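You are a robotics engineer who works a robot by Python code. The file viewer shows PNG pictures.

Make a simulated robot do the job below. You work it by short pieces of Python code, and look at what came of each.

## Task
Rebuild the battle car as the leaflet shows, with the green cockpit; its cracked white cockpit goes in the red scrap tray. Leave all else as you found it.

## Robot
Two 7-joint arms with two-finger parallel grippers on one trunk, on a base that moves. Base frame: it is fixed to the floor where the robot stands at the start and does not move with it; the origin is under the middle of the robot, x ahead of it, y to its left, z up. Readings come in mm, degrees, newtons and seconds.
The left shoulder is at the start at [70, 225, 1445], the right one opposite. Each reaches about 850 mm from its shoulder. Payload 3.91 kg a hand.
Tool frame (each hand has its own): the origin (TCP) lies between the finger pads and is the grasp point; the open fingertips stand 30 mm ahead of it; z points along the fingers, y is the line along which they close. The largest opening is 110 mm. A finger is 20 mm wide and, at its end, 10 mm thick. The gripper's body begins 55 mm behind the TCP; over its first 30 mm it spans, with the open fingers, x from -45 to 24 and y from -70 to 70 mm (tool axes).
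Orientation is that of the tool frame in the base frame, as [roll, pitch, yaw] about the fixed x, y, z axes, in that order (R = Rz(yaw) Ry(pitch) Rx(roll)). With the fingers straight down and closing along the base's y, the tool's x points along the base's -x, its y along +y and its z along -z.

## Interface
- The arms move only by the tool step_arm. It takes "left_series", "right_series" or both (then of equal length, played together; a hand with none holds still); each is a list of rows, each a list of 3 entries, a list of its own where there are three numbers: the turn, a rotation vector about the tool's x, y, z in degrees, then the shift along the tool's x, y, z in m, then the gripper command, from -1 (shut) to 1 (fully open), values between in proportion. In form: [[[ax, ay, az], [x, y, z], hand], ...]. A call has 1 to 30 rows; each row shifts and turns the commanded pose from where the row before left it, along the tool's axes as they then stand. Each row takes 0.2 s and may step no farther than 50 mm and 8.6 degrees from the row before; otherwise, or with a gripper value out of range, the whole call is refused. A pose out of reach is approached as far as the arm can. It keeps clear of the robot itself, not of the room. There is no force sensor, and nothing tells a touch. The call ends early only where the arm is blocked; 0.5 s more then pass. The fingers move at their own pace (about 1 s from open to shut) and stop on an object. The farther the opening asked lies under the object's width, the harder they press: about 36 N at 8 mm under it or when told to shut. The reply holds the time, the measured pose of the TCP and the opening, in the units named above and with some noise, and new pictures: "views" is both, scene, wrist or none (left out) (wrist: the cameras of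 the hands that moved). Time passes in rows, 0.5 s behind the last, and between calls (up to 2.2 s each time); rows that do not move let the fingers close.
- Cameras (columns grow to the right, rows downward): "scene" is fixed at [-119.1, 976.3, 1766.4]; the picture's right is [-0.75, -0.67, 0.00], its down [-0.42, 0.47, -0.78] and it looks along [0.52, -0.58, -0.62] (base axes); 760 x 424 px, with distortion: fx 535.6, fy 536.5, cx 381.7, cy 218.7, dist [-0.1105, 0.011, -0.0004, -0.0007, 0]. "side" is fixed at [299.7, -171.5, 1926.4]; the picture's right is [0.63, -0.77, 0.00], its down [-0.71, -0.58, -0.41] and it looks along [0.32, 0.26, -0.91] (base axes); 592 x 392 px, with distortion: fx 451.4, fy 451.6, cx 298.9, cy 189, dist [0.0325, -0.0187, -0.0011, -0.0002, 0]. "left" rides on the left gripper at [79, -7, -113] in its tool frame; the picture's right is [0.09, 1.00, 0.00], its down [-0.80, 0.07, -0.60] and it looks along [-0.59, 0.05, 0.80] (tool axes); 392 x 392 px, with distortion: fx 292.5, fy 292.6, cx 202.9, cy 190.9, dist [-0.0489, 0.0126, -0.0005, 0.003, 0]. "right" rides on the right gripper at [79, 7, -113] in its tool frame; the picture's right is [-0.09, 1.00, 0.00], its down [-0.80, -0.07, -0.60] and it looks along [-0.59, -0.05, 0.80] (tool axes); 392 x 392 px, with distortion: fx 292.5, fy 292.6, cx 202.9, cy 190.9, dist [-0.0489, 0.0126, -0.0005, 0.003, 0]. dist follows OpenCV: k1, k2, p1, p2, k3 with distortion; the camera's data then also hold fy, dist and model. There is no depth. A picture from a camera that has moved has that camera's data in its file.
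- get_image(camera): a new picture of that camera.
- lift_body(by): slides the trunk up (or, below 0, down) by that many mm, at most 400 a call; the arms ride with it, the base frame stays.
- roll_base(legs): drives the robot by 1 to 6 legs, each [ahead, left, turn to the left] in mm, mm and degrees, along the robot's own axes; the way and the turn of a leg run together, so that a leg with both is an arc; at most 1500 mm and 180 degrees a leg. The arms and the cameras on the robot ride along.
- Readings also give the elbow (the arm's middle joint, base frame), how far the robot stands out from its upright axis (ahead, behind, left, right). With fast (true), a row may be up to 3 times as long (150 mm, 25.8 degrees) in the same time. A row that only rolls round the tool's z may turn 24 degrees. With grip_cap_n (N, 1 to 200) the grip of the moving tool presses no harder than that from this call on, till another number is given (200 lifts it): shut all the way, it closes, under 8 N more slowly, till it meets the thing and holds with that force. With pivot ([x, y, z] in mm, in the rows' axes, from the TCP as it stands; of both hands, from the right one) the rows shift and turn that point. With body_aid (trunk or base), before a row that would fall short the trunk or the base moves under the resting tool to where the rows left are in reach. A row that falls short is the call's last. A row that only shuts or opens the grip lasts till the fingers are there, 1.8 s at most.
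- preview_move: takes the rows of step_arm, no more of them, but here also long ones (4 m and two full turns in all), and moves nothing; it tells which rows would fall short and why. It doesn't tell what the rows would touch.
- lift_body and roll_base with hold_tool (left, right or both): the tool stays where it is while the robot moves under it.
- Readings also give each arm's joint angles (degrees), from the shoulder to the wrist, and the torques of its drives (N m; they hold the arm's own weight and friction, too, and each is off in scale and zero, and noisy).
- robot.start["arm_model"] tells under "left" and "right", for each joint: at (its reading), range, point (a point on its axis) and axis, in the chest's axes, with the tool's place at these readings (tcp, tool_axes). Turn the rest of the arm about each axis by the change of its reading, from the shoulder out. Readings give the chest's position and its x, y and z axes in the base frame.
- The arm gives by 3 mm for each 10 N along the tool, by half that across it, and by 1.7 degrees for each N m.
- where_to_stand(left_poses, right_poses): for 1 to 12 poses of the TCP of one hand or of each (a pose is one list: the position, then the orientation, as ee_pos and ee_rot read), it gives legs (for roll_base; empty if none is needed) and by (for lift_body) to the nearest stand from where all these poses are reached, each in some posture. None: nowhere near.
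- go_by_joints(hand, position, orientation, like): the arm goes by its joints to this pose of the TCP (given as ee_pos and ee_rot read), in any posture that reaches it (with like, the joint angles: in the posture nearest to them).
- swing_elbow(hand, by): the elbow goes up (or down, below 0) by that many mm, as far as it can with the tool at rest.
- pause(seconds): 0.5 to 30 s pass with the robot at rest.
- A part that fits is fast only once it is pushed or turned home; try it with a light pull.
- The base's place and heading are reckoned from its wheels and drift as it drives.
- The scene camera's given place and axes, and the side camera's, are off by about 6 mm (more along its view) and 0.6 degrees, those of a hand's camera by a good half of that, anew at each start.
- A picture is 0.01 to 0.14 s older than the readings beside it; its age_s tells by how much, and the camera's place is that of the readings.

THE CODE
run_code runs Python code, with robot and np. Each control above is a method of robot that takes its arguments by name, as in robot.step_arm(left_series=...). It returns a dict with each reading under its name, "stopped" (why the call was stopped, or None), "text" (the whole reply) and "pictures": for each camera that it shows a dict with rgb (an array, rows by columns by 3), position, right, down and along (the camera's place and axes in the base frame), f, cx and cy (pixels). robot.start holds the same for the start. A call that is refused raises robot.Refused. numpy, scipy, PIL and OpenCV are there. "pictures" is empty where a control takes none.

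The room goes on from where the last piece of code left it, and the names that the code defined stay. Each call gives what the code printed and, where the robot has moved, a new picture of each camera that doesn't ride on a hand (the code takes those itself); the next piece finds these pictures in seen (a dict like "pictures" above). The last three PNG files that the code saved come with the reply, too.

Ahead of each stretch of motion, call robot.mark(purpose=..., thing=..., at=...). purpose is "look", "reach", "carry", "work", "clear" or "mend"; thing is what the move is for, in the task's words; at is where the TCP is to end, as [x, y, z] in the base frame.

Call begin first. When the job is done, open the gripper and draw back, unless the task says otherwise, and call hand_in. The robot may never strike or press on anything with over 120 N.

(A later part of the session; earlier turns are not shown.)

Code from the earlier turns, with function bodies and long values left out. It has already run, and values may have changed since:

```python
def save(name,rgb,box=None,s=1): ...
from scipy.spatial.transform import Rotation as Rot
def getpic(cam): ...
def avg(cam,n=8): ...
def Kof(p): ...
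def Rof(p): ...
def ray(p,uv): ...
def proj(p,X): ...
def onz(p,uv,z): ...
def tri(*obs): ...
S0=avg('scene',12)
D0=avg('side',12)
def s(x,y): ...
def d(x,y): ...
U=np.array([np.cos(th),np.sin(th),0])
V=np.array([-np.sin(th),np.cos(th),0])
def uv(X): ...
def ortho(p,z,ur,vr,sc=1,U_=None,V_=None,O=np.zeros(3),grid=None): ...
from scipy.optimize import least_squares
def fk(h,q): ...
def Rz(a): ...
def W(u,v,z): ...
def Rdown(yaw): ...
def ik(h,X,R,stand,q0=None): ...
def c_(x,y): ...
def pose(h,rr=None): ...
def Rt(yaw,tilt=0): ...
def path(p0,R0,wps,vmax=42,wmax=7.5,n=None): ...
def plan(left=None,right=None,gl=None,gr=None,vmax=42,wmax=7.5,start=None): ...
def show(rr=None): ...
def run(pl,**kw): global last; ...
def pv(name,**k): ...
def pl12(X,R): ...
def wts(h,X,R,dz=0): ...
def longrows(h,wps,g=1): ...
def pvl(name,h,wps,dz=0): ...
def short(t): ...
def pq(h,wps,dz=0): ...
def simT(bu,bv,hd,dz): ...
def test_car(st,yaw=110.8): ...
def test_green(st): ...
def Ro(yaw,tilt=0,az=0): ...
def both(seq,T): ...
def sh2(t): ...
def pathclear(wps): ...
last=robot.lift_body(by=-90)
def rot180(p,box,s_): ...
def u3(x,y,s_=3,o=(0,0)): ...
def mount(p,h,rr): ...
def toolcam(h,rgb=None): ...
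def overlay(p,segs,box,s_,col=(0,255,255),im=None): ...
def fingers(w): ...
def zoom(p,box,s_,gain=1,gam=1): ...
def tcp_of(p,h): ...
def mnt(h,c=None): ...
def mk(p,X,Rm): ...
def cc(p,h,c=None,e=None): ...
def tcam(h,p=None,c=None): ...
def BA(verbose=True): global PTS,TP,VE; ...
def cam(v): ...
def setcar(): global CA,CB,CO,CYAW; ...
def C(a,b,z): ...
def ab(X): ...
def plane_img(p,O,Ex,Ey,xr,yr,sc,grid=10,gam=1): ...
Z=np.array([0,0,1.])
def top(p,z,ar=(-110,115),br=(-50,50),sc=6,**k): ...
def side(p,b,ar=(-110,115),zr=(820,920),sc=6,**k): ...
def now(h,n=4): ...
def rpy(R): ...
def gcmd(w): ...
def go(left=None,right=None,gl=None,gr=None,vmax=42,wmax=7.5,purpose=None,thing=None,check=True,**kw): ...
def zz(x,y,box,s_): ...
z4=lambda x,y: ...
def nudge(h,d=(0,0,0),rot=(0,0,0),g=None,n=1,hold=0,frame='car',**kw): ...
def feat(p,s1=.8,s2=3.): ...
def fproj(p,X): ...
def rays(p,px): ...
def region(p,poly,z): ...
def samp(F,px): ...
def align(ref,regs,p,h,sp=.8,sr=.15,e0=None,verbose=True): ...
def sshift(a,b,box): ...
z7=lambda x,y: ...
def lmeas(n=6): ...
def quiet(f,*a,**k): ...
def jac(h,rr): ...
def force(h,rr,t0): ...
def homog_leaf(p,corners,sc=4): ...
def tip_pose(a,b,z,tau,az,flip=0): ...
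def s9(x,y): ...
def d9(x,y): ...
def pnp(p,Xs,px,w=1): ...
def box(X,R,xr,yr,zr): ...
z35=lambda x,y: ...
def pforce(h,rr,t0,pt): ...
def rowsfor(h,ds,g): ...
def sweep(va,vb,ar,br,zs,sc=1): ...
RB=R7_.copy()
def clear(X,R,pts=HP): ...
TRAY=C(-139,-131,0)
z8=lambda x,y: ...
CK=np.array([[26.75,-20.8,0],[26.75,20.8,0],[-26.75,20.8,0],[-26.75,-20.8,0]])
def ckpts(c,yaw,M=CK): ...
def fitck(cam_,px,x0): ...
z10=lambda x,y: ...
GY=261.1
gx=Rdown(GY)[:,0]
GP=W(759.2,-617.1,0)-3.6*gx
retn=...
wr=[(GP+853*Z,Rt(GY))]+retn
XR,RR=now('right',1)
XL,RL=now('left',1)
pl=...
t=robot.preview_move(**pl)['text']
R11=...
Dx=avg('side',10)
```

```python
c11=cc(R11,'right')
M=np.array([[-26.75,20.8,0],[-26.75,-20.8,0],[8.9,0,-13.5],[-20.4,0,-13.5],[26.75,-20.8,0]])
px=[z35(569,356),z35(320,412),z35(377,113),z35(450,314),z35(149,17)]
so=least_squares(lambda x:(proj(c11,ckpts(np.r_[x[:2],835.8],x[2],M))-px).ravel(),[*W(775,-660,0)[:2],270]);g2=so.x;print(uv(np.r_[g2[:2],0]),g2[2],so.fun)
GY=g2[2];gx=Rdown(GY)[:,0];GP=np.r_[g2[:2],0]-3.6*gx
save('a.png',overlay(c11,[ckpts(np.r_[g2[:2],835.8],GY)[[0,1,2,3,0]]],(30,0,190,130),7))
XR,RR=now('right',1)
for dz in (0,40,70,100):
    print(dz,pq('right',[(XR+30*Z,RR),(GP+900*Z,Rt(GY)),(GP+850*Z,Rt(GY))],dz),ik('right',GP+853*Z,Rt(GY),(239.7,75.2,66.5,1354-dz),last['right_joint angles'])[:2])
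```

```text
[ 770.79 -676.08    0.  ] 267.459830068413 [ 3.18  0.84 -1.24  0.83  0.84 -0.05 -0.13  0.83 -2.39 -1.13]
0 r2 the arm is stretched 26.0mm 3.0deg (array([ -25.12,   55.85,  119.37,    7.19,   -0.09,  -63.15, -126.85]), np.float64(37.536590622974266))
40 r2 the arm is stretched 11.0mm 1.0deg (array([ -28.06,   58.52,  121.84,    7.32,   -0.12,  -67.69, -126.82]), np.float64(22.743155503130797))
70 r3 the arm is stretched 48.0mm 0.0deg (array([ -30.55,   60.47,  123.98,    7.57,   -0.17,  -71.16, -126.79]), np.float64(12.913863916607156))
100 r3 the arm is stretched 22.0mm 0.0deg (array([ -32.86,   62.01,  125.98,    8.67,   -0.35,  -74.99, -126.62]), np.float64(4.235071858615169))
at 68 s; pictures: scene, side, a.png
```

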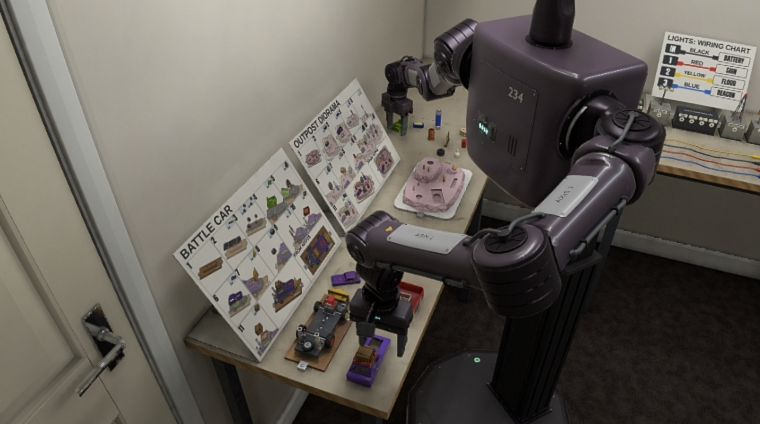

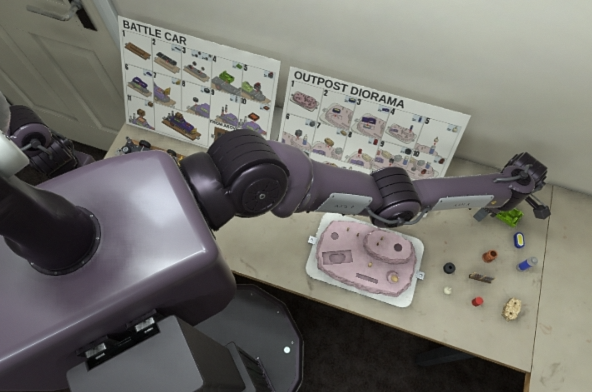

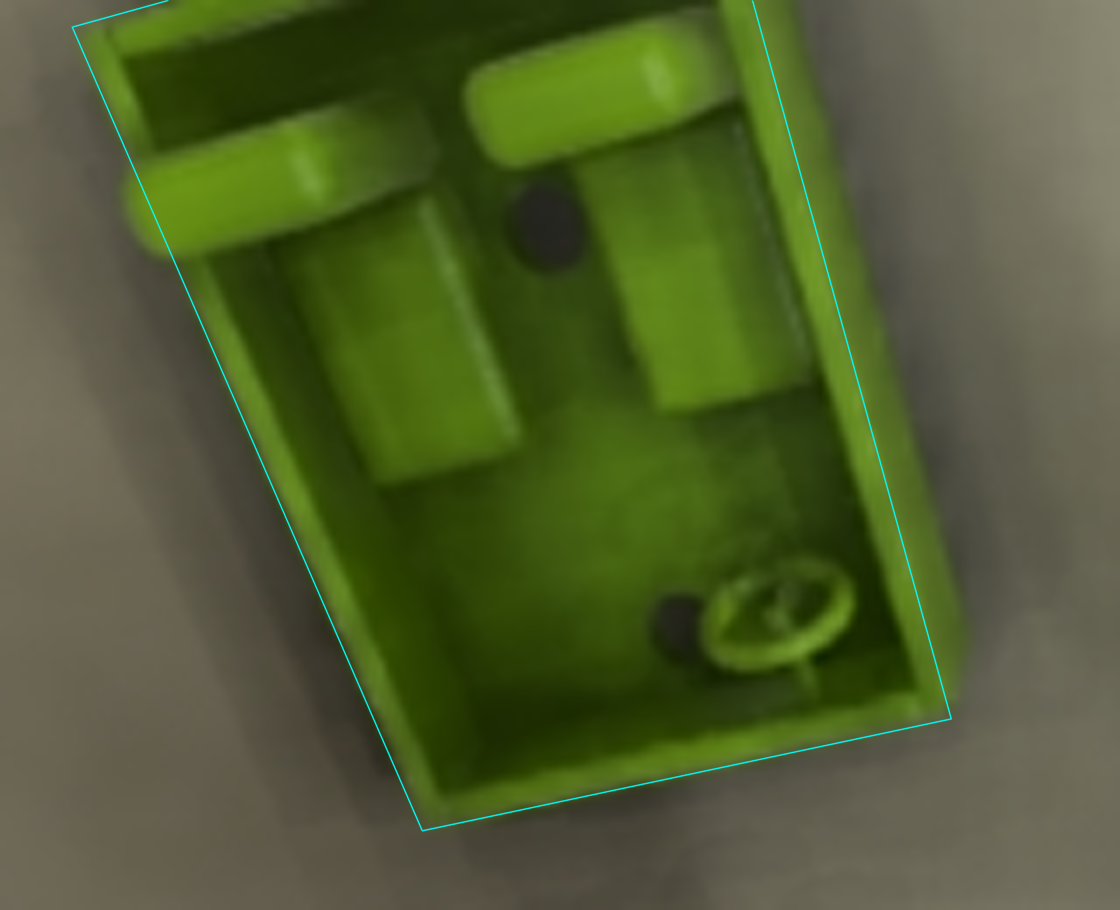

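```python
DB=25*U-80*V
stand0=np.array(last['robot x, y, heading'])
go(right=[(XR+20*Z,RR),(GP-DB+905*Z,Rt(GY))],gr=gcmd(60),vmax=25,purpose='mend',thing='green cockpit')
leg=Rz(-stand0[2])@DB
robot.mark(purpose='mend',thing='green cockpit',at=(GP+905*Z).tolist())
last=robot.roll_base(legs=[[float(leg[0]),float(leg[1]),0]]);show();print(last['robot x, y, heading'])
R12=avg('right',12);c12=cc(R12,'right')
save('a.png',overlay(c12,[ckpts(np.r_[g2[:2],835],GY)[[0,1,2,3,0]]],(130,30,270,170),8,im=zoom(R12,(130,30,270,170),8)))
```

```text
rows 4
t 69.9 stopped None chest [240.0, 75.0, 1353.8]
  left [486.57 323.72 934.7 ] [-179.6, 0.5, 109.4] w 69.6 q [83.4, 23.3, -111.8, 98.4, -66.6, -8.9, 27.2] tq [14.27, 1.28, 8.48, 0.8, 0.08, 0.03, -0.04]
  right [ 747.29 -593.66  905.9 ] [-179.8, 0.0, -92.5] w 60.2 q [-17.9, 37.5, 112.9, 45.6, -43.1, -84.9, -86.1] tq [-3.34, 15.45, 0.86, 8.4, -0.12, -0.17, -0.01]
right car frame [-852.62  138.86  905.67] err [-1.54  0.11  0.67] rot err [-0.17 -0.03 -0.03]
t 71.6 stopped None chest [294.0, 7.1, 1354.5]
  left [510.12 243.52 935.3 ] [-179.4, 0.4, 109.0] w 69.6 q [83.4, 23.3, -111.9, 98.4, -66.6, -9.0, 26.9] tq [14.39, 1.1, 8.29, 0.22, 0.1, 0.11, -0.01]
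  right [ 771.29 -675.52  904.8 ] [-179.9, 0.1, -92.5] w 60.2 q [-17.8, 37.4, 112.9, 45.9, -43.2, -85.1, -86.0] tq [-3.46, 15.68, 1.18, 8.13, -0.08, -0.14, -0.03]
[286.2, 9.2, 66.3]
at 72 s; pictures: scene, side, a.png
```

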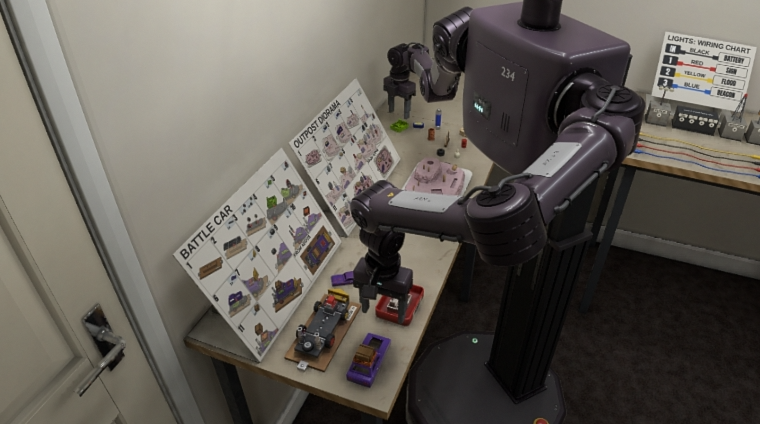

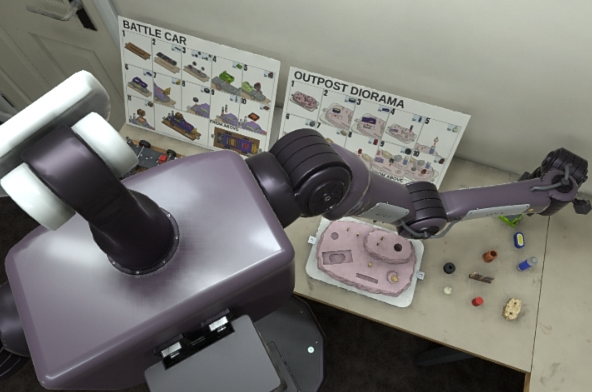

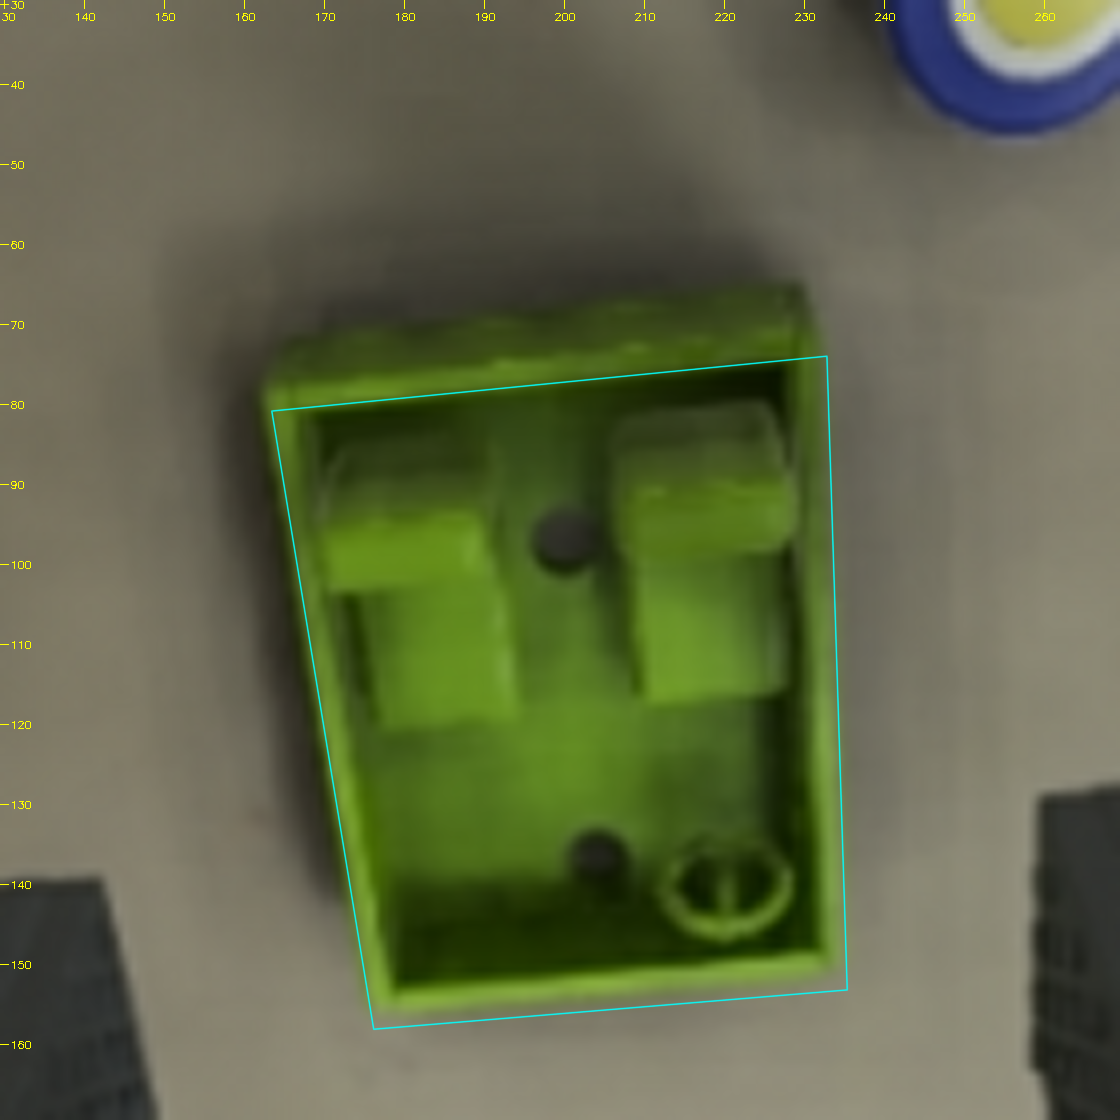

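```python
zq=lambda x,y:zz(x,y,(130,30),8)
gp,res=fitck(c12,[zq(260,388),zq(819,335),zq(838,968),zq(374,1016)],[*g2[:2],835,GY]);print(uv(gp[:3]),gp[3],res)
GY=gp[3];gx=Rdown(GY)[:,0];GP=np.r_[gp[:2],0]-3.6*gx
XR,RR=now('right',1);print(uv(XR),uv(GP))
go(right=[(GP+880*Z,Rt(GY)),(GP+855*Z,Rt(GY))],gr=gcmd(58),vmax=16,purpose='reach',thing='green cockpit')
R13=avg('right',12);c13=cc(R13,'right')
save('a.png',overlay(c13,[ckpts(gp[:3],GY)[[0,1,2,3,0]]],(130,80,270,220),8,im=zoom(R13,(130,80,270,220),8,1,.8)))
```

```text
[ 770.62 -677.5   834.22] 267.78674988054615 [ 0.29  0.43 -0.22 -0.26  0.56  0.28 -0.64 -0.48]
[ 771.21 -675.21  903.94] [ 772.03 -674.19    0.  ]
rows 6
t 73.4 stopped None chest [292.6, 9.0, 1355.0]
  left [509.44 246.24 935.9 ] [-179.6, 0.5, 109.0] w 69.6 q [83.4, 23.2, -111.8, 98.3, -66.7, -9.0, 27.0] tq [14.26, 0.92, 8.52, 0.66, 0.0, 0.03, 0.01]
  right [ 769.13 -673.31  856.9 ] [-179.8, 0.2, -92.1] w 58.2 q [-20.9, 38.9, 107.8, 34.7, -37.0, -74.0, -89.5] tq [-3.56, 15.24, 1.09, 8.19, -0.13, -0.1, -0.01]
right car frame [-929.64  164.48  855.2 ] err [ 1.77 -2.42  0.2 ] rot err [-0.02 -0.17 -0.06]
at 73 s; pictures: scene, side, a.png
```

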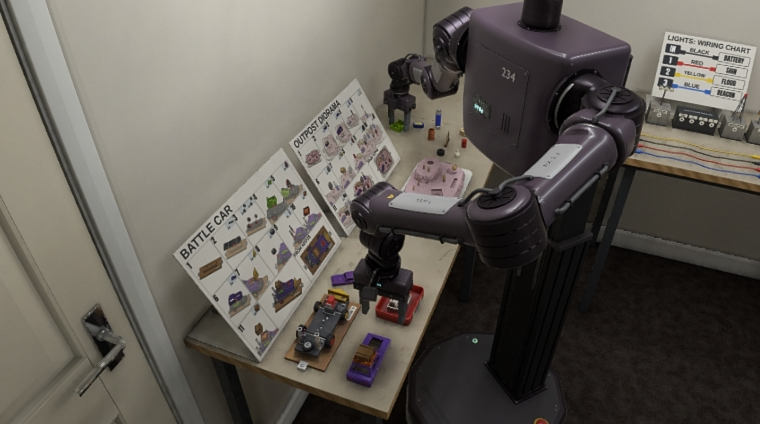

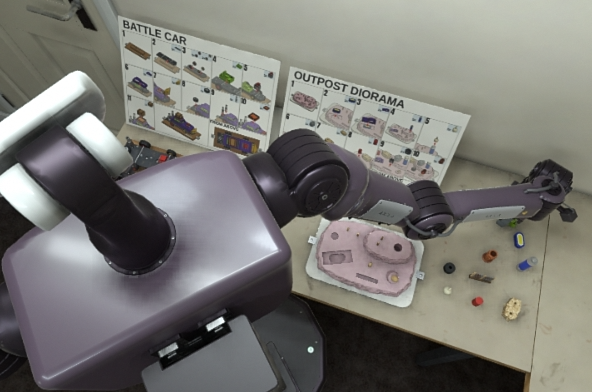

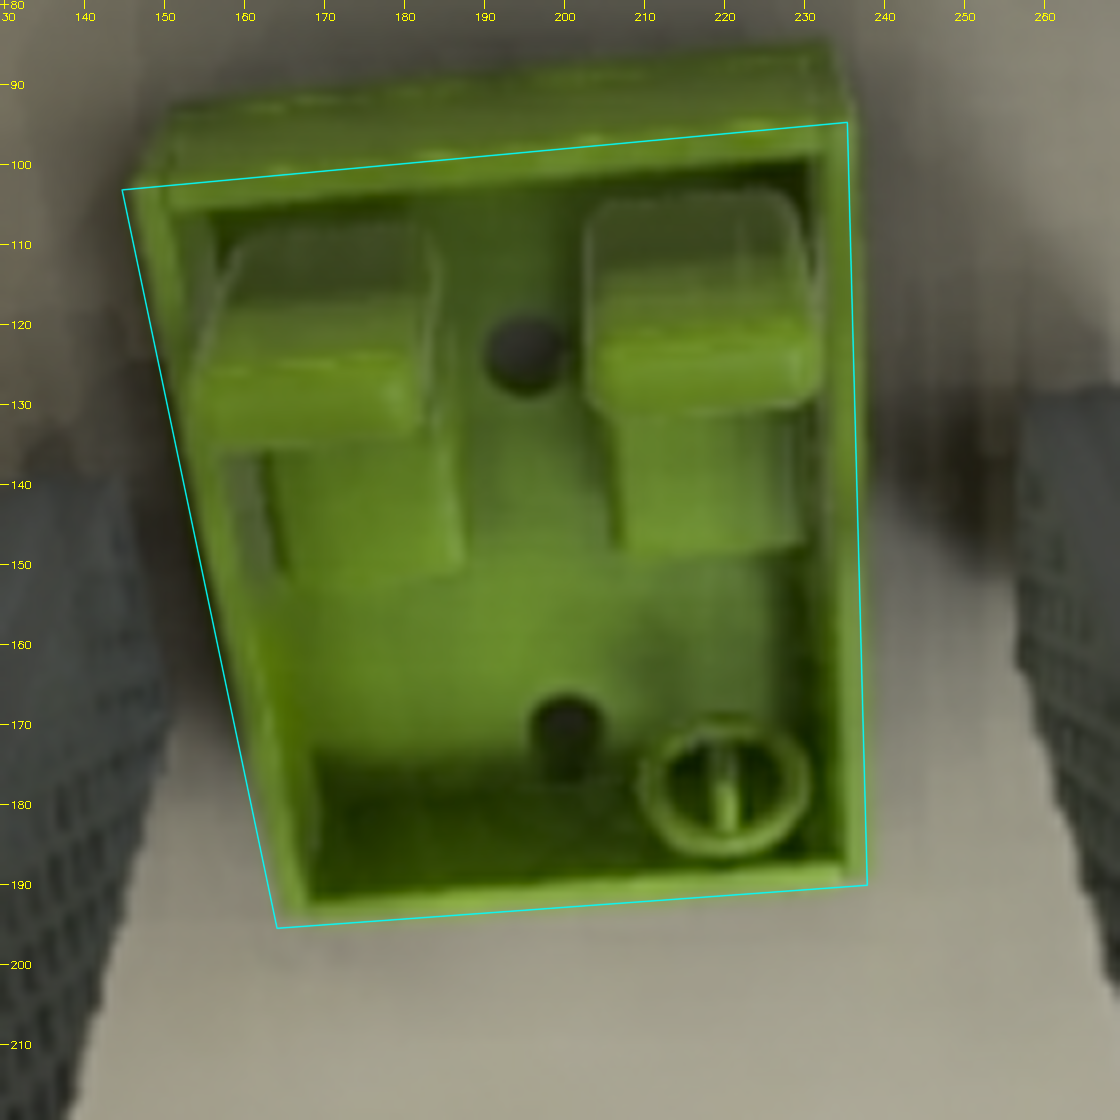

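```python
def ck_tool(h,px,free_rot=False):
    tc=tcam(h)
    def pts_(x):
        R=Rot.from_rotvec([x[4] if free_rot else 0,x[5] if free_rot else 0,x[3]],degrees=True).as_matrix()
        return x[:3]+(CK*[1,1,-1])@R.T
    so=least_squares(lambda x:np.r_[(proj(tc,pts_(x))-px).ravel(),x[4:]*.3],[3.6,0,18,0,0,0]);return so.x,so.fun[:8]
zr=lambda x,y:zz(x,y,(130,80),8)
ct,res=ck_tool('right',[zr(130,190),zr(855,122),zr(871,885),zr(279,928)]);print(ct,res)
print('white in left hand',ck_tool('left',[zz(162,436,(130,0),4),zz(514,463,(130,0),4),zz(445,824,(130,0),4),zz(155,805,(130,0),4)]))
XR,RR=now('right',1);dt_=np.array([ct[0]-3.6,ct[1],ct[2]-18.3]);print(dt_)
if np.abs(dt_).max()<6:
    robot.mark(purpose='reach',thing='green cockpit',at=(XR+RR@dt_).tolist())
    quiet(run,{'right_series':[[[0,0,float(ct[3])/2],(dt_/2000).tolist(),gcmd(50)]]*2+[[[0,0,0],[0,0,0],-1.]]},grip_cap_n=200)
    print(last['right_width'],uv(now('right',1)[0]))
    R14=avg('right',16);save('a.png',zoom(R14,(130,80,270,220),8,1,.8))
```

```text
[ 4.34 -2.46 20.98  0.13  0.    0.  ] [-0.11 -0.14 -0.01  0.12 -0.03  0.04  0.17 -0.02]
white in left hand (array([ 5.39,  0.02, 17.21, -0.3 ,  0.  ,  0.  ]), array([-0.66,  0.33,  0.66,  0.43,  0.17, -0.5 , -0.15, -0.44]))
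[ 0.74 -2.46  2.68]
41.1 [ 774.76 -674.78  854.89]
at 75 s; pictures: scene, side, a.png
```

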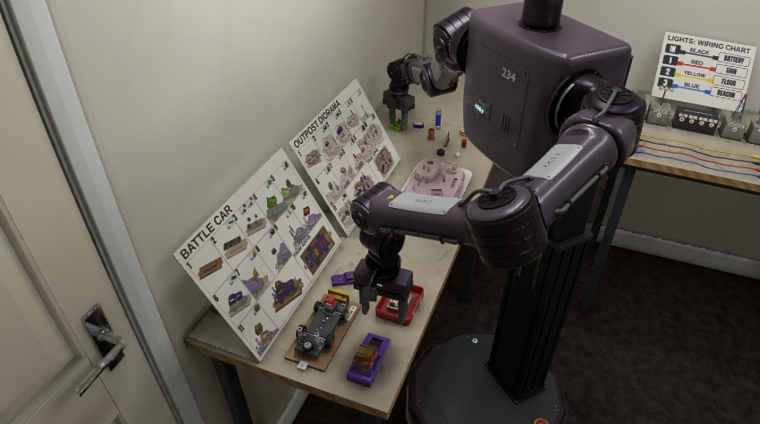

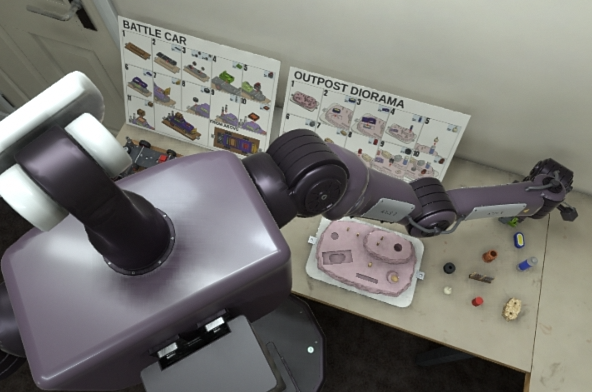

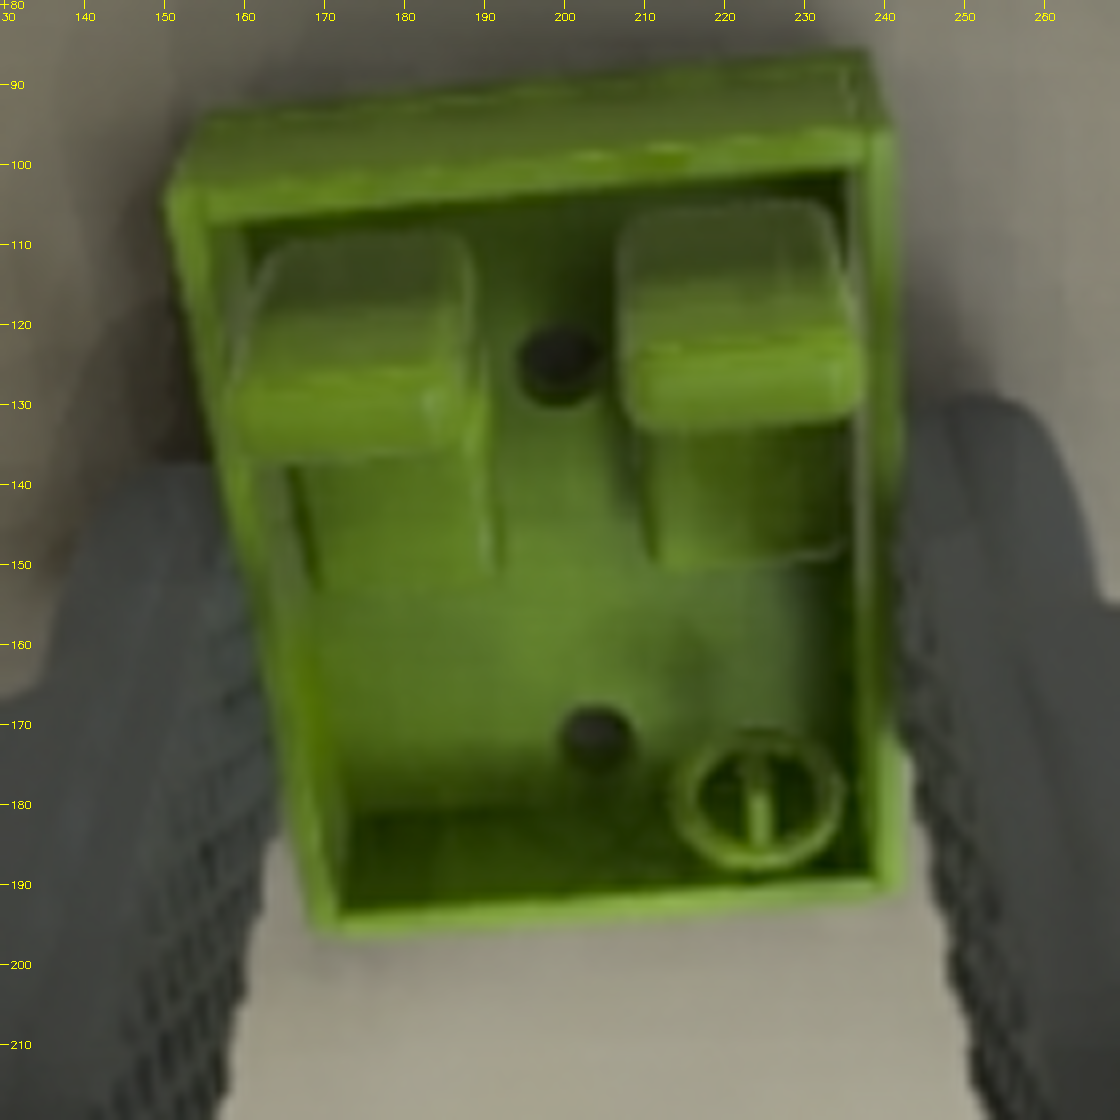

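```python
XR,RR=now('right',1)
r_=go(right=[(XR+35*Z,RR),(np.r_[XR[:2],925],Rt(GY-15)),(W(745,-598,932)+DB,Ro(175,12,-28)),(W(708,-560,945)+DB,Ro(105,12,-28))],gr=-1,wmax=8.3,purpose='carry',thing='green cockpit')
if r_:
    x,y,hd=last['robot x, y, heading'];leg=Rz(-hd)@np.r_[stand0[:2]-[x,y],0]
    robot.mark(purpose='carry',thing='green cockpit',at=W(708,-560,945).tolist())
    last=robot.roll_base(legs=[[float(leg[0]),float(leg[1]),float(stand0[2]-hd)]]);show();print(last['robot x, y, heading'],stand0)
    R15=avg('right',12);save('a.png',zoom(R15,(0,0,392,250),3))
```

```text
rows 23
t 80.5 stopped None chest [291.9, 10.1, 1354.8]
  left [509.39 246.37 935.9 ] [-179.6, 0.5, 109.0] w 69.6 q [83.4, 23.2, -111.8, 98.4, -66.7, -9.0, 27.1] tq [14.24, 1.12, 8.55, 0.72, -0.01, 0.02, 0.03]
  right [ 731.68 -640.68  944.6 ] [171.1, 8.0, 104.3] w 41.1 q [-2.8, 18.9, 104.2, 83.2, 29.4, -90.6, 8.4] tq [-1.81, 13.54, -0.21, 8.51, -0.23, 0.3, -0.08]
right car frame [-898.18  124.91  943.88] err [ 0.67 -1.59 -1.12] rot err [ 0.3   0.14 -0.11]
t 82.2 stopped None chest [238.4, 76.9, 1353.8]
  left [484.23 328.56 933.7 ] [-179.6, 0.6, 109.3] w 69.6 q [83.4, 23.1, -111.8, 98.4, -66.7, -9.0, 27.2] tq [14.24, 0.26, 8.94, 0.95, -0.06, -0.05, 0.03]
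  right [ 710.52 -556.69  945.2 ] [171.2, 8.1, 104.4] w 41.1 q [-2.8, 19.0, 104.3, 83.0, 29.4, -90.5, 8.4] tq [-1.79, 13.52, 0.04, 8.43, -0.26, 0.29, -0.09]
[237.3, 74.5, 66.8] [236.8  75.   66.5]
at 82 s; pictures: scene, side, a.png
```

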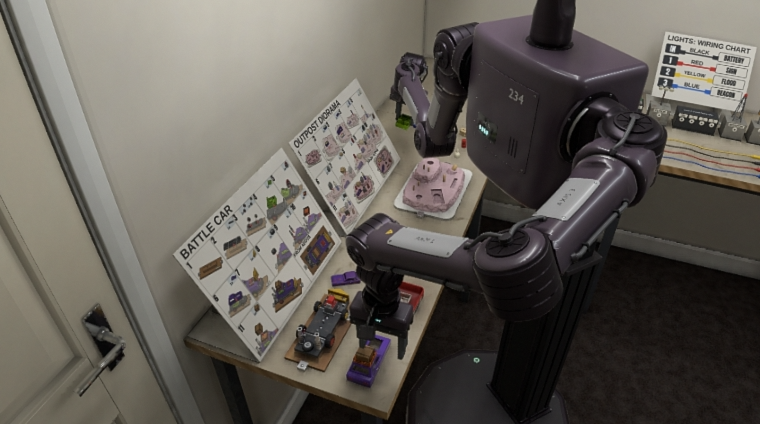

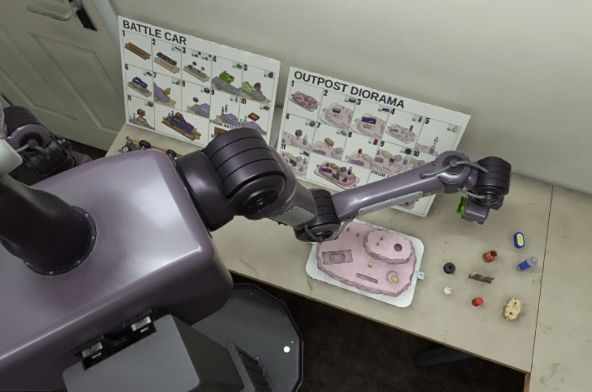

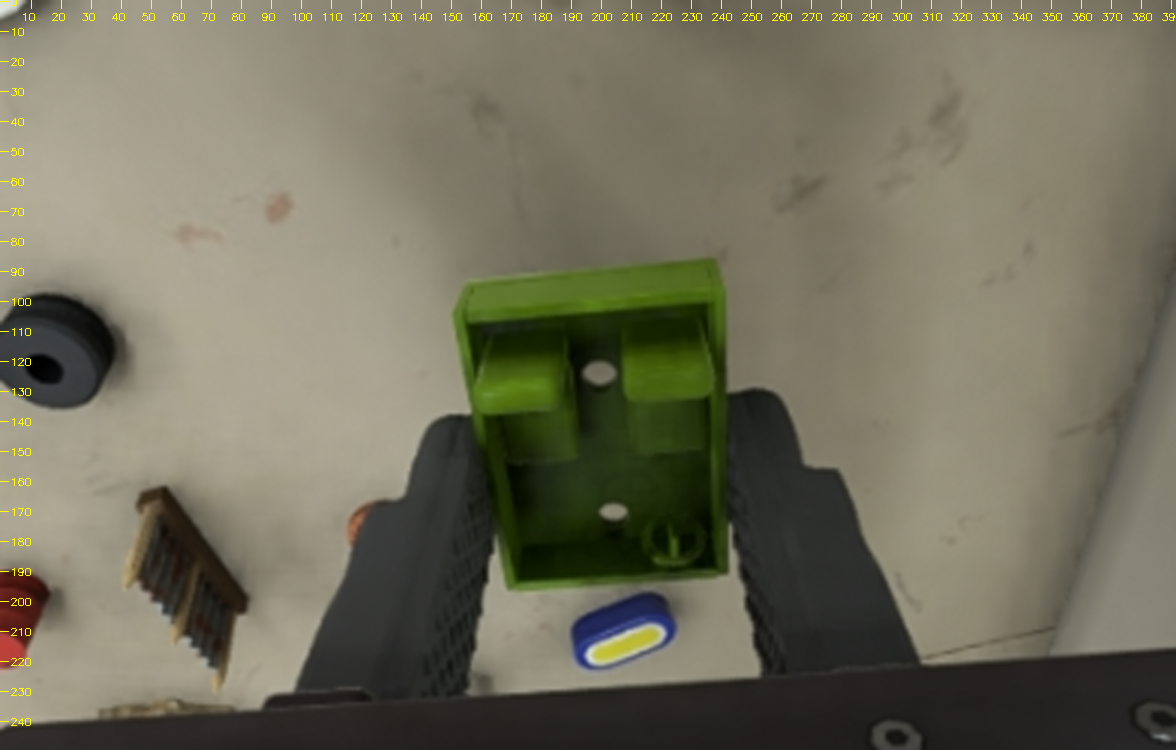

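```python
way=[(W(672,-500,960),Ro(90,5,-28)),(W(675,-420,965),Rt(88)),(W(685,-270,968),Rt(95)),(W(690,-120,975),Rt(100)),(W(680,-20,965),Rt(105)),(C(-130,0,950),Rt(CYAW)),(C(-35,0,938),Rt(CYAW))]
print(pathclear(way))
r_=go(right=way,gr=-1,vmax=44,purpose='carry',thing='green cockpit')
if r_:
    R16=avg('right',16);save('a.png',zoom(R16,(90,0,310,230),6,1,.8))
    save('b.png',top(cc(R16,'right'),850,(-30,70),(-35,35),10,gam=.7))
```

```text
37.56895727013997
rows 21
t 87.5 stopped None chest [240.4, 80.0, 1353.7]
  left [483.44 328.43 934.4 ] [-179.6, 0.5, 109.3] w 69.6 q [83.5, 23.1, -111.8, 98.7, -66.8, -9.2, 27.5] tq [14.15, 0.43, 8.46, 0.69, 0.01, 0.02, 0.01]
  right [639.73 229.05 935.4 ] [179.9, 0.0, 108.2] w 41.1 q [6.3, 4.6, -26.4, 100.4, 26.1, -105.4, 138.9] tq [7.59, -2.35, 1.14, 8.09, -0.06, 0.09, -0.09]
right car frame [-36.28  -1.74 936.43] err [-1.28 -1.74 -1.57] rot err [-0.07 -0.11 -0.23]
at 88 s; pictures: scene, side, a.png, b.png
```

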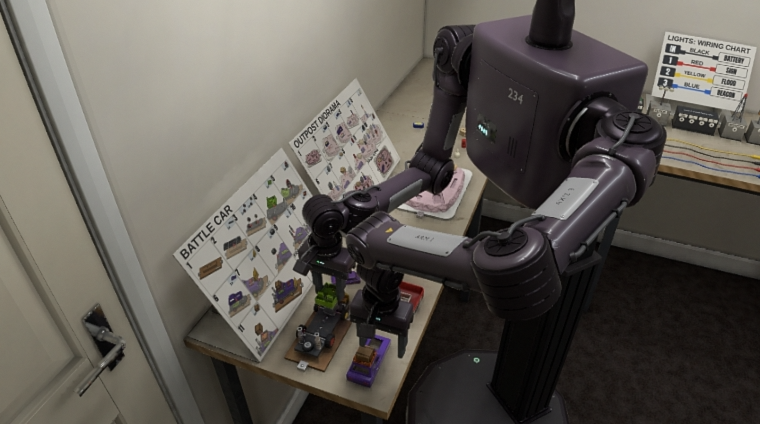

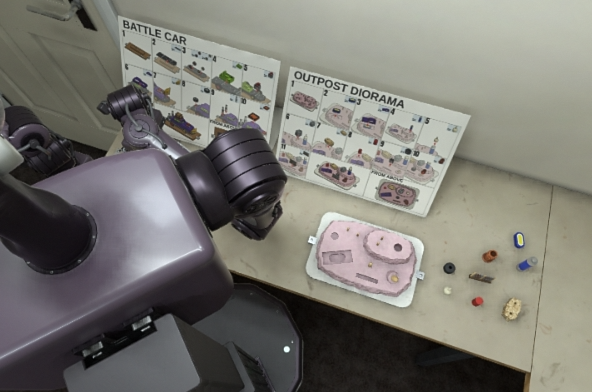

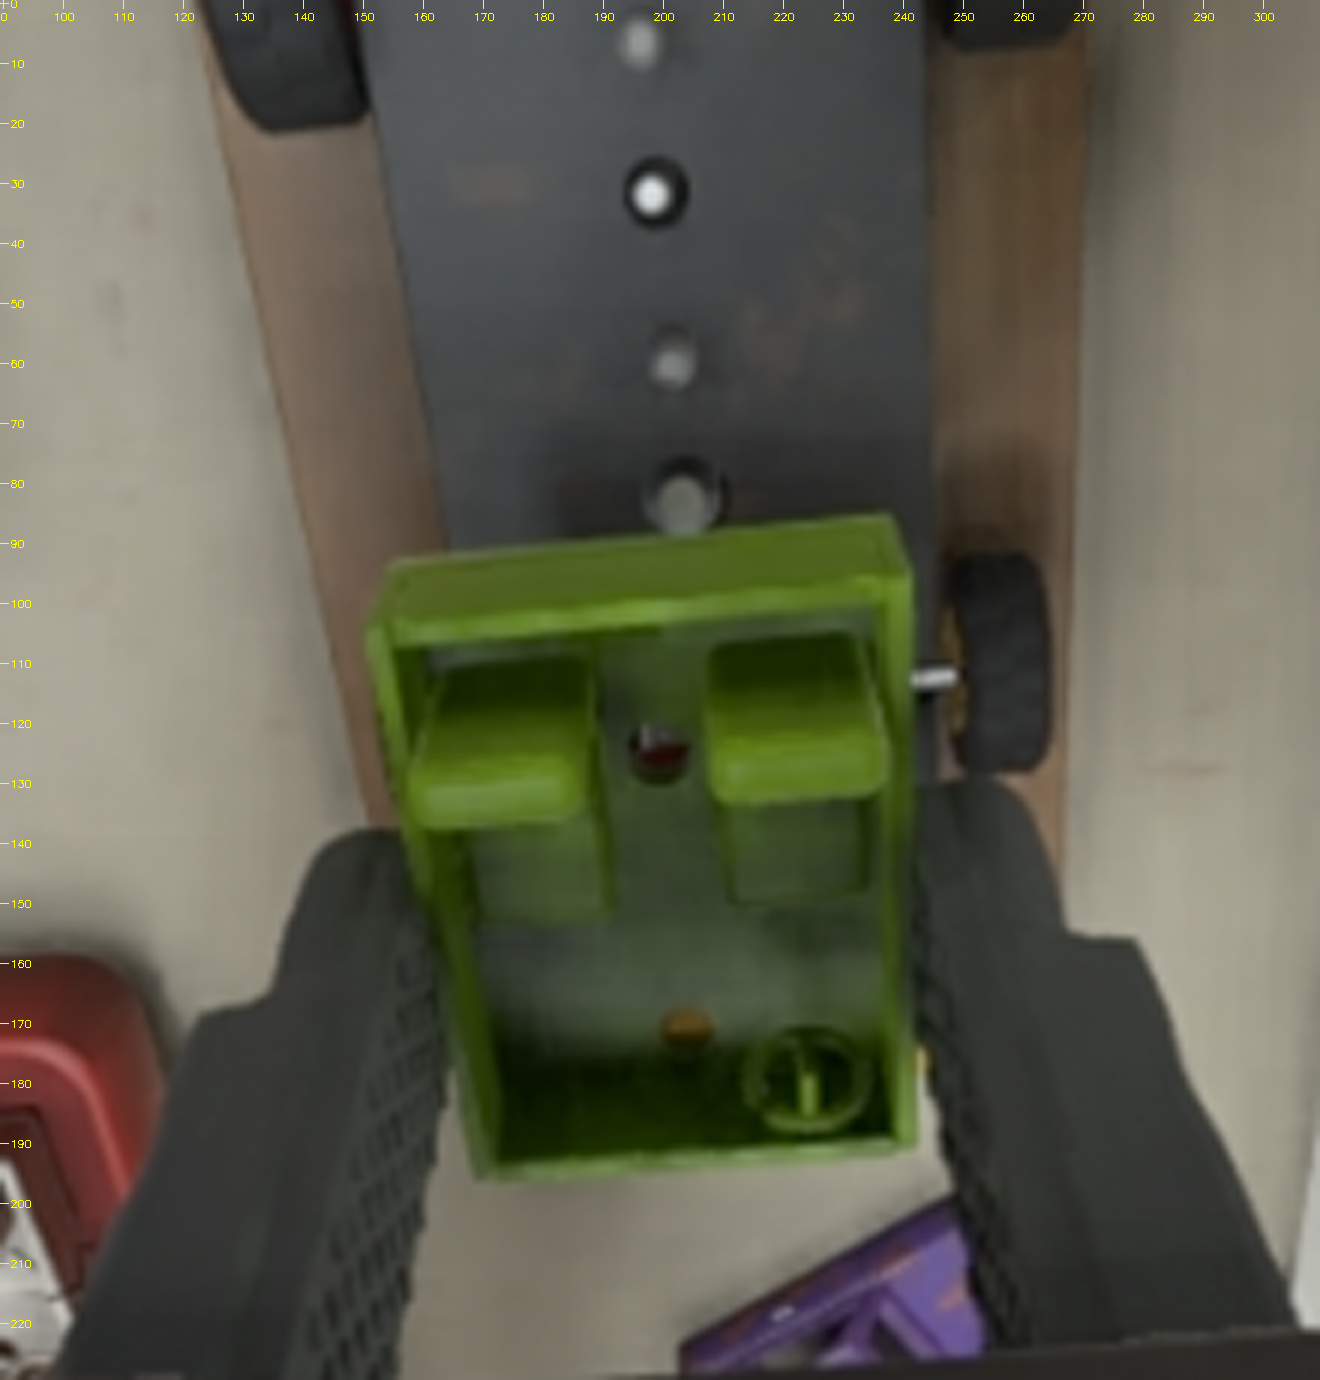

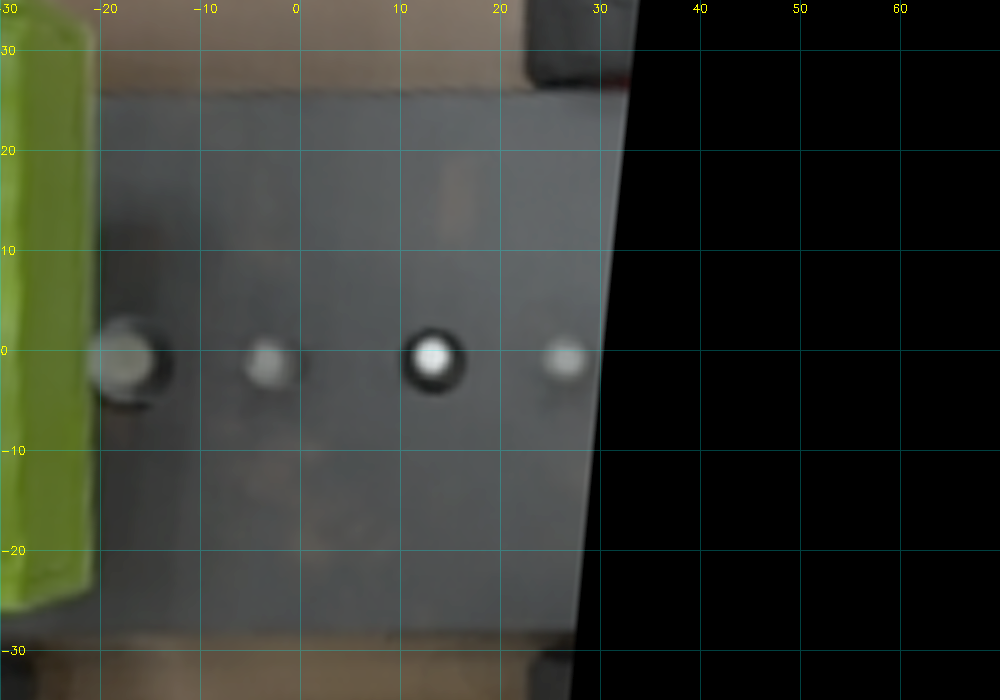

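```python
z6=lambda x,y:zz(x,y,(90,0),6)
ct,res=ck_tool('right',[z6(366,626),z6(911,572),z6(917,1146),z6(474,1182)]);print(ct,res)
ct14,res=ck_tool('right',[zr(163,196),zr(894,128),zr(905,893),zr(313,939)]);print(ct14,res)
c16=cc(R16,'right')
pr_,pf_=onz(c16,z6(640,43),856.4),onz(c16,z6(672,365),856.4);print('pegs',ab(pr_),ab(pf_))
tc=tcam('right')
def ontool(tc,px,z): o,d_=ray(tc,px);return o+d_*(z-o[2])/d_[2]
print('holes in tool',ontool(tc,zr(558,367),ct14[2]+13.5),ontool(tc,zr(597,741),ct14[2]+13.5))
c21=cam('L21');print('white holes',ab(onz(c21,z7(550,566),852.1)),ab(onz(c21,z7(533,771),852.1)),'tips',ab(onz(c21,z7(547,575),856.4)),ab(onz(c21,z7(532,780),856.4)))
c22=cam('L22');print('white holes',ab(onz(c22,z7(573,691),852.1)),ab(onz(c22,z7(548,913),852.1)))
```

```text
[ 4.1  -0.21 20.46 -0.05  0.    0.  ] [-0.29 -0.17 -0.04  0.34  0.3   0.13  0.1  -0.36]
[ 4.14 -0.26 19.9  -0.12  0.    0.  ] [-0.    0.11  0.01 -0.02  0.11  0.03 -0.12 -0.13]
pegs [ 26.88   1.   856.4 ] [ -1.84   1.31 856.4 ]
holes in tool [12.48 -0.32 33.4 ] [-16.78  -0.29  33.4 ]
white holes [ 27.1    0.53 852.1 ] [ -2.61   1.03 852.1 ] tips [ 27.52   0.03 856.4 ] [ -1.67   0.77 856.4 ]
white holes [ 26.65   0.69 852.1 ] [ -2.73   0.72 852.1 ]
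at 88 s; pictures: none, as the robot has not moved
```

```python
GYAW=CYAW+.55;GT=C(14.6,1.45,0)
go(right=[(C(0,1,934),Rt(GYAW)),(GT+920*Z,Rt(GYAW)),(GT+897*Z,Rt(GYAW))],gr=-1,vmax=18,purpose='carry',thing='green cockpit')
TQ4=np.array(last['right_joint torques'])
R17=avg('right',16);save('a.png',zoom(R17,(90,0,310,230),6,1,.8))
```

```text
rows 7
t 89.2 stopped None chest [240.1, 80.5, 1353.7]
  left [483.19 328.63 934.4 ] [-179.6, 0.5, 109.3] w 69.6 q [83.5, 23.1, -111.8, 98.8, -66.8, -9.2, 27.5] tq [14.11, 0.58, 8.63, 0.43, 0.02, 0.06, -0.01]
  right [646.05 278.64 896.6 ] [-179.7, -0.1, 109.2] w 41.1 q [12.4, -2.7, -25.2, 84.3, 25.4, -97.1, 137.2] tq [8.76, -3.44, 0.28, 8.89, 0.03, 0.12, -0.05]
right car frame [ 15.56   2.68 896.77] err [ 0.96  1.23 -0.23] rot err [0.04 0.22 0.31]
at 89 s; pictures: scene, side, a.png
```

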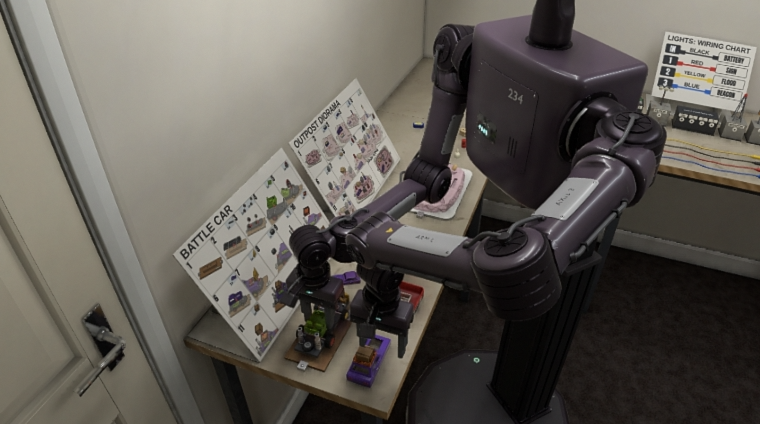

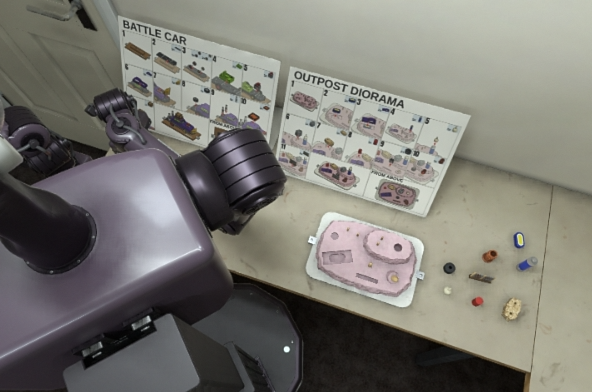

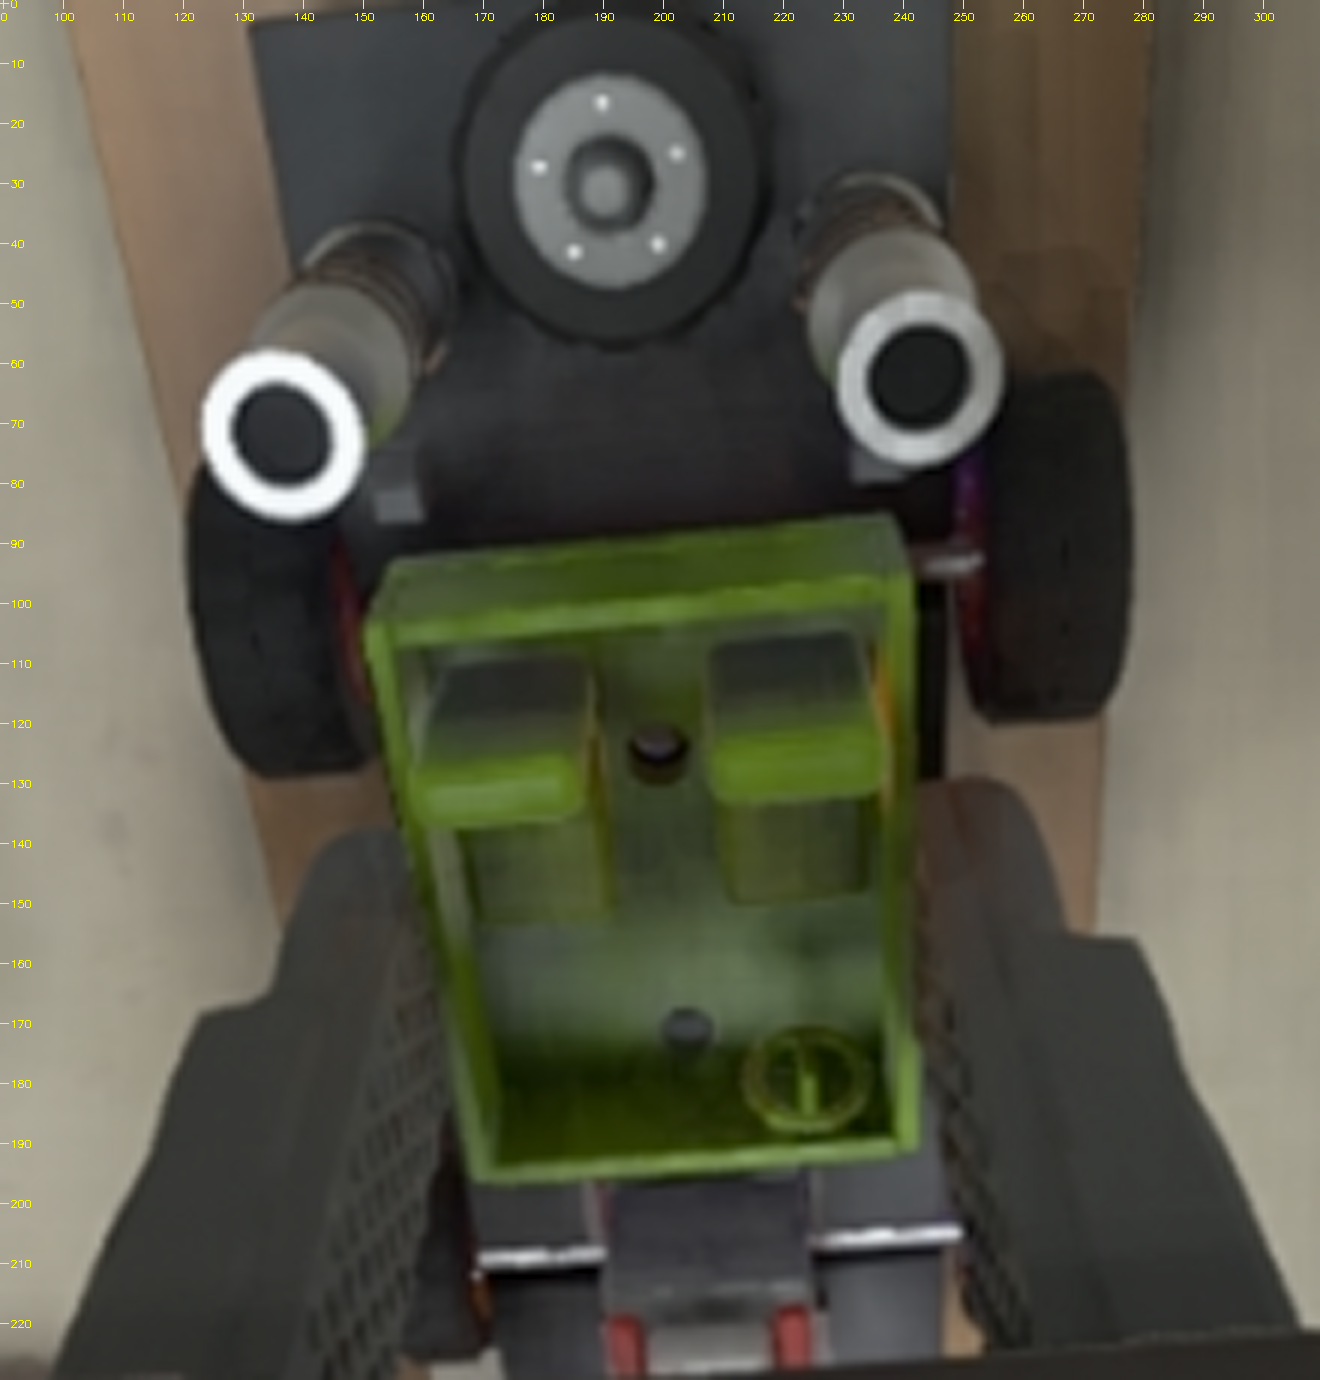

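```python
def tri2(o): return tri(*[(cam(v),q) for v,q in o.items()])
EX={}
for n,a,b in [('b0',(598,129),(633,188)),('b1',(641,173),(689,240)),('b2',(616,233),(656,311)),('b3',(558,229),(584,305)),('b4',(544,165),(568,230))]:
    X,e=tri2({'L21':z7(*a),'L22':z7(*b)});EX[n]=X;print(n,ab(X),np.round(e,2))
bz=PTS['spare2'][2]
for n,a,b in [('b0',(598,129),(633,188)),('b1',(641,173),(689,240)),('b2',(616,233),(656,311)),('b3',(558,229),(584,305)),('b4',(544,165),(568,230))]:
    EX[n]=(onz(cam('L21'),z7(*a),bz)+onz(cam('L22'),z7(*b),bz))/2
for n in ('exhN2','exhF2','spare2','deckRN','deckRF'): EX[n]=PTS[n]
def pnp_h(p,h,obs,sp=2.,sr=(.12,.12,.35),verbose=True):
    Xs=np.array([EX[n] for n in obs]);px=np.array(list(obs.values()))
    f=lambda e:np.r_[(proj(cc(p,h,None,e),Xs)-px).ravel()/.35,e[:3]/sp,e[3:]/np.array(sr)]
    so=least_squares(f,np.zeros(6));e=so.x;X,R=tcp_of(p,h);X=X+e[:3];R=Rot.from_rotvec(e[3:],degrees=True).as_matrix()@R
    if verbose: print('e',e,'res',(so.fun[:-6]*.35).round(1),'sd',np.sqrt(np.diag(np.linalg.inv(so.jac.T@so.jac))),'\nTCP',ab(X),rpy(R))
    return X,R,e
X17r,R17r,e17=pnp_h(R17,'right',dict(exhN2=z6(283,434),exhF2=z6(920,377),spare2=z6(610,181),deckRN=z6(246,24),b0=z6(602,102),b1=z6(677,153),b2=z6(658,243),b3=z6(574,252),b4=z6(539,166)))
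HT=np.array([[12.48,-.32,36.3],[-16.78,-.29,36.3]])
print('holes',[ab(X17r+R17r@h_) for h_ in HT],'rim centre',ab(X17r+R17r@np.array([4.12,-.24,20.1])))
```

```text
b0 [ 78.12   0.13 863.93] [0.1 0.1]
b1 [ 74.58   5.12 864.49] [0.05 0.05]
b2 [ 68.32   3.38 862.3 ] [0.01 0.01]
b3 [ 67.84  -2.77 860.04] [0.04 0.04]
b4 [ 74.27  -4.93 862.77] [0.02 0.02]
e [-1.28 -0.94  0.05  0.05  0.06  0.03] res [ 0.2  0.2  0.1  0.  -0.2  0.3  0.2 -0.2  0.1 -0.  -0.1 -0.1 -0.3 -0.  -0.  -0.2 -0.2 -0.1] sd [0.15 0.11 0.44 0.1  0.1  0.16] 
TCP [ 15.07   1.17 896.82] [-179.76   -0.17  109.32]
holes [array([ 27.65,   0.5 , 860.56]), array([ -1.61,   0.99, 860.47])] rim centre [ 19.24   0.78 876.74]
at 89 s; pictures: none, as the robot has not moved
```

```python
ref17=cc(R17,'right',None,e17)
REG17=[([(168,10),(212,10),(212,52),(168,52)],860.4),([(121,56),(152,56),(152,89),(121,89)],893.6),([(227,46),(258,46),(258,79),(227,79)],893.5)]
def blob(p,g,r=3.5):
    G=p['rgb'].astype(float).mean(-1);c=np.array(g,float)
    for i in range(6):
        yy,xx=np.mgrid[int(c[1])-5:int(c[1])+7,int(c[0])-5:int(c[0])+7];w=G[np.clip(yy,0,391),xx];m=(xx-c[0])**2+(yy-c[1])**2<r*r
        w=np.clip(w-np.median(w[m])-.25*(w[m].max()-np.median(w[m])),0,None)*m;c=np.array([(w*xx).sum(),(w*yy).sum()])/w.sum()
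    return c
robot.mark(purpose='work',thing='green cockpit, onto its pegs',at=(GT+885.7*Z).tolist())
quiet(run,{'right_series':rowsfor('right',[-.6*CA-.1*CB-2.5*Z,-2.5*Z,-2.5*Z,-2.5*Z,-2*Z],-1)})
print(ab(now('right',1)[0]),pforce('right',last,TQ4,[0,0,33])[0])
R18=avg('right',12);save('a.png',zoom(R18,(90,0,310,230),6,1,.8))
```

```text
[ 15.09   2.39 884.81] [ 1.82  0.87 -1.84]
at 91 s; pictures: scene, side, a.png
```

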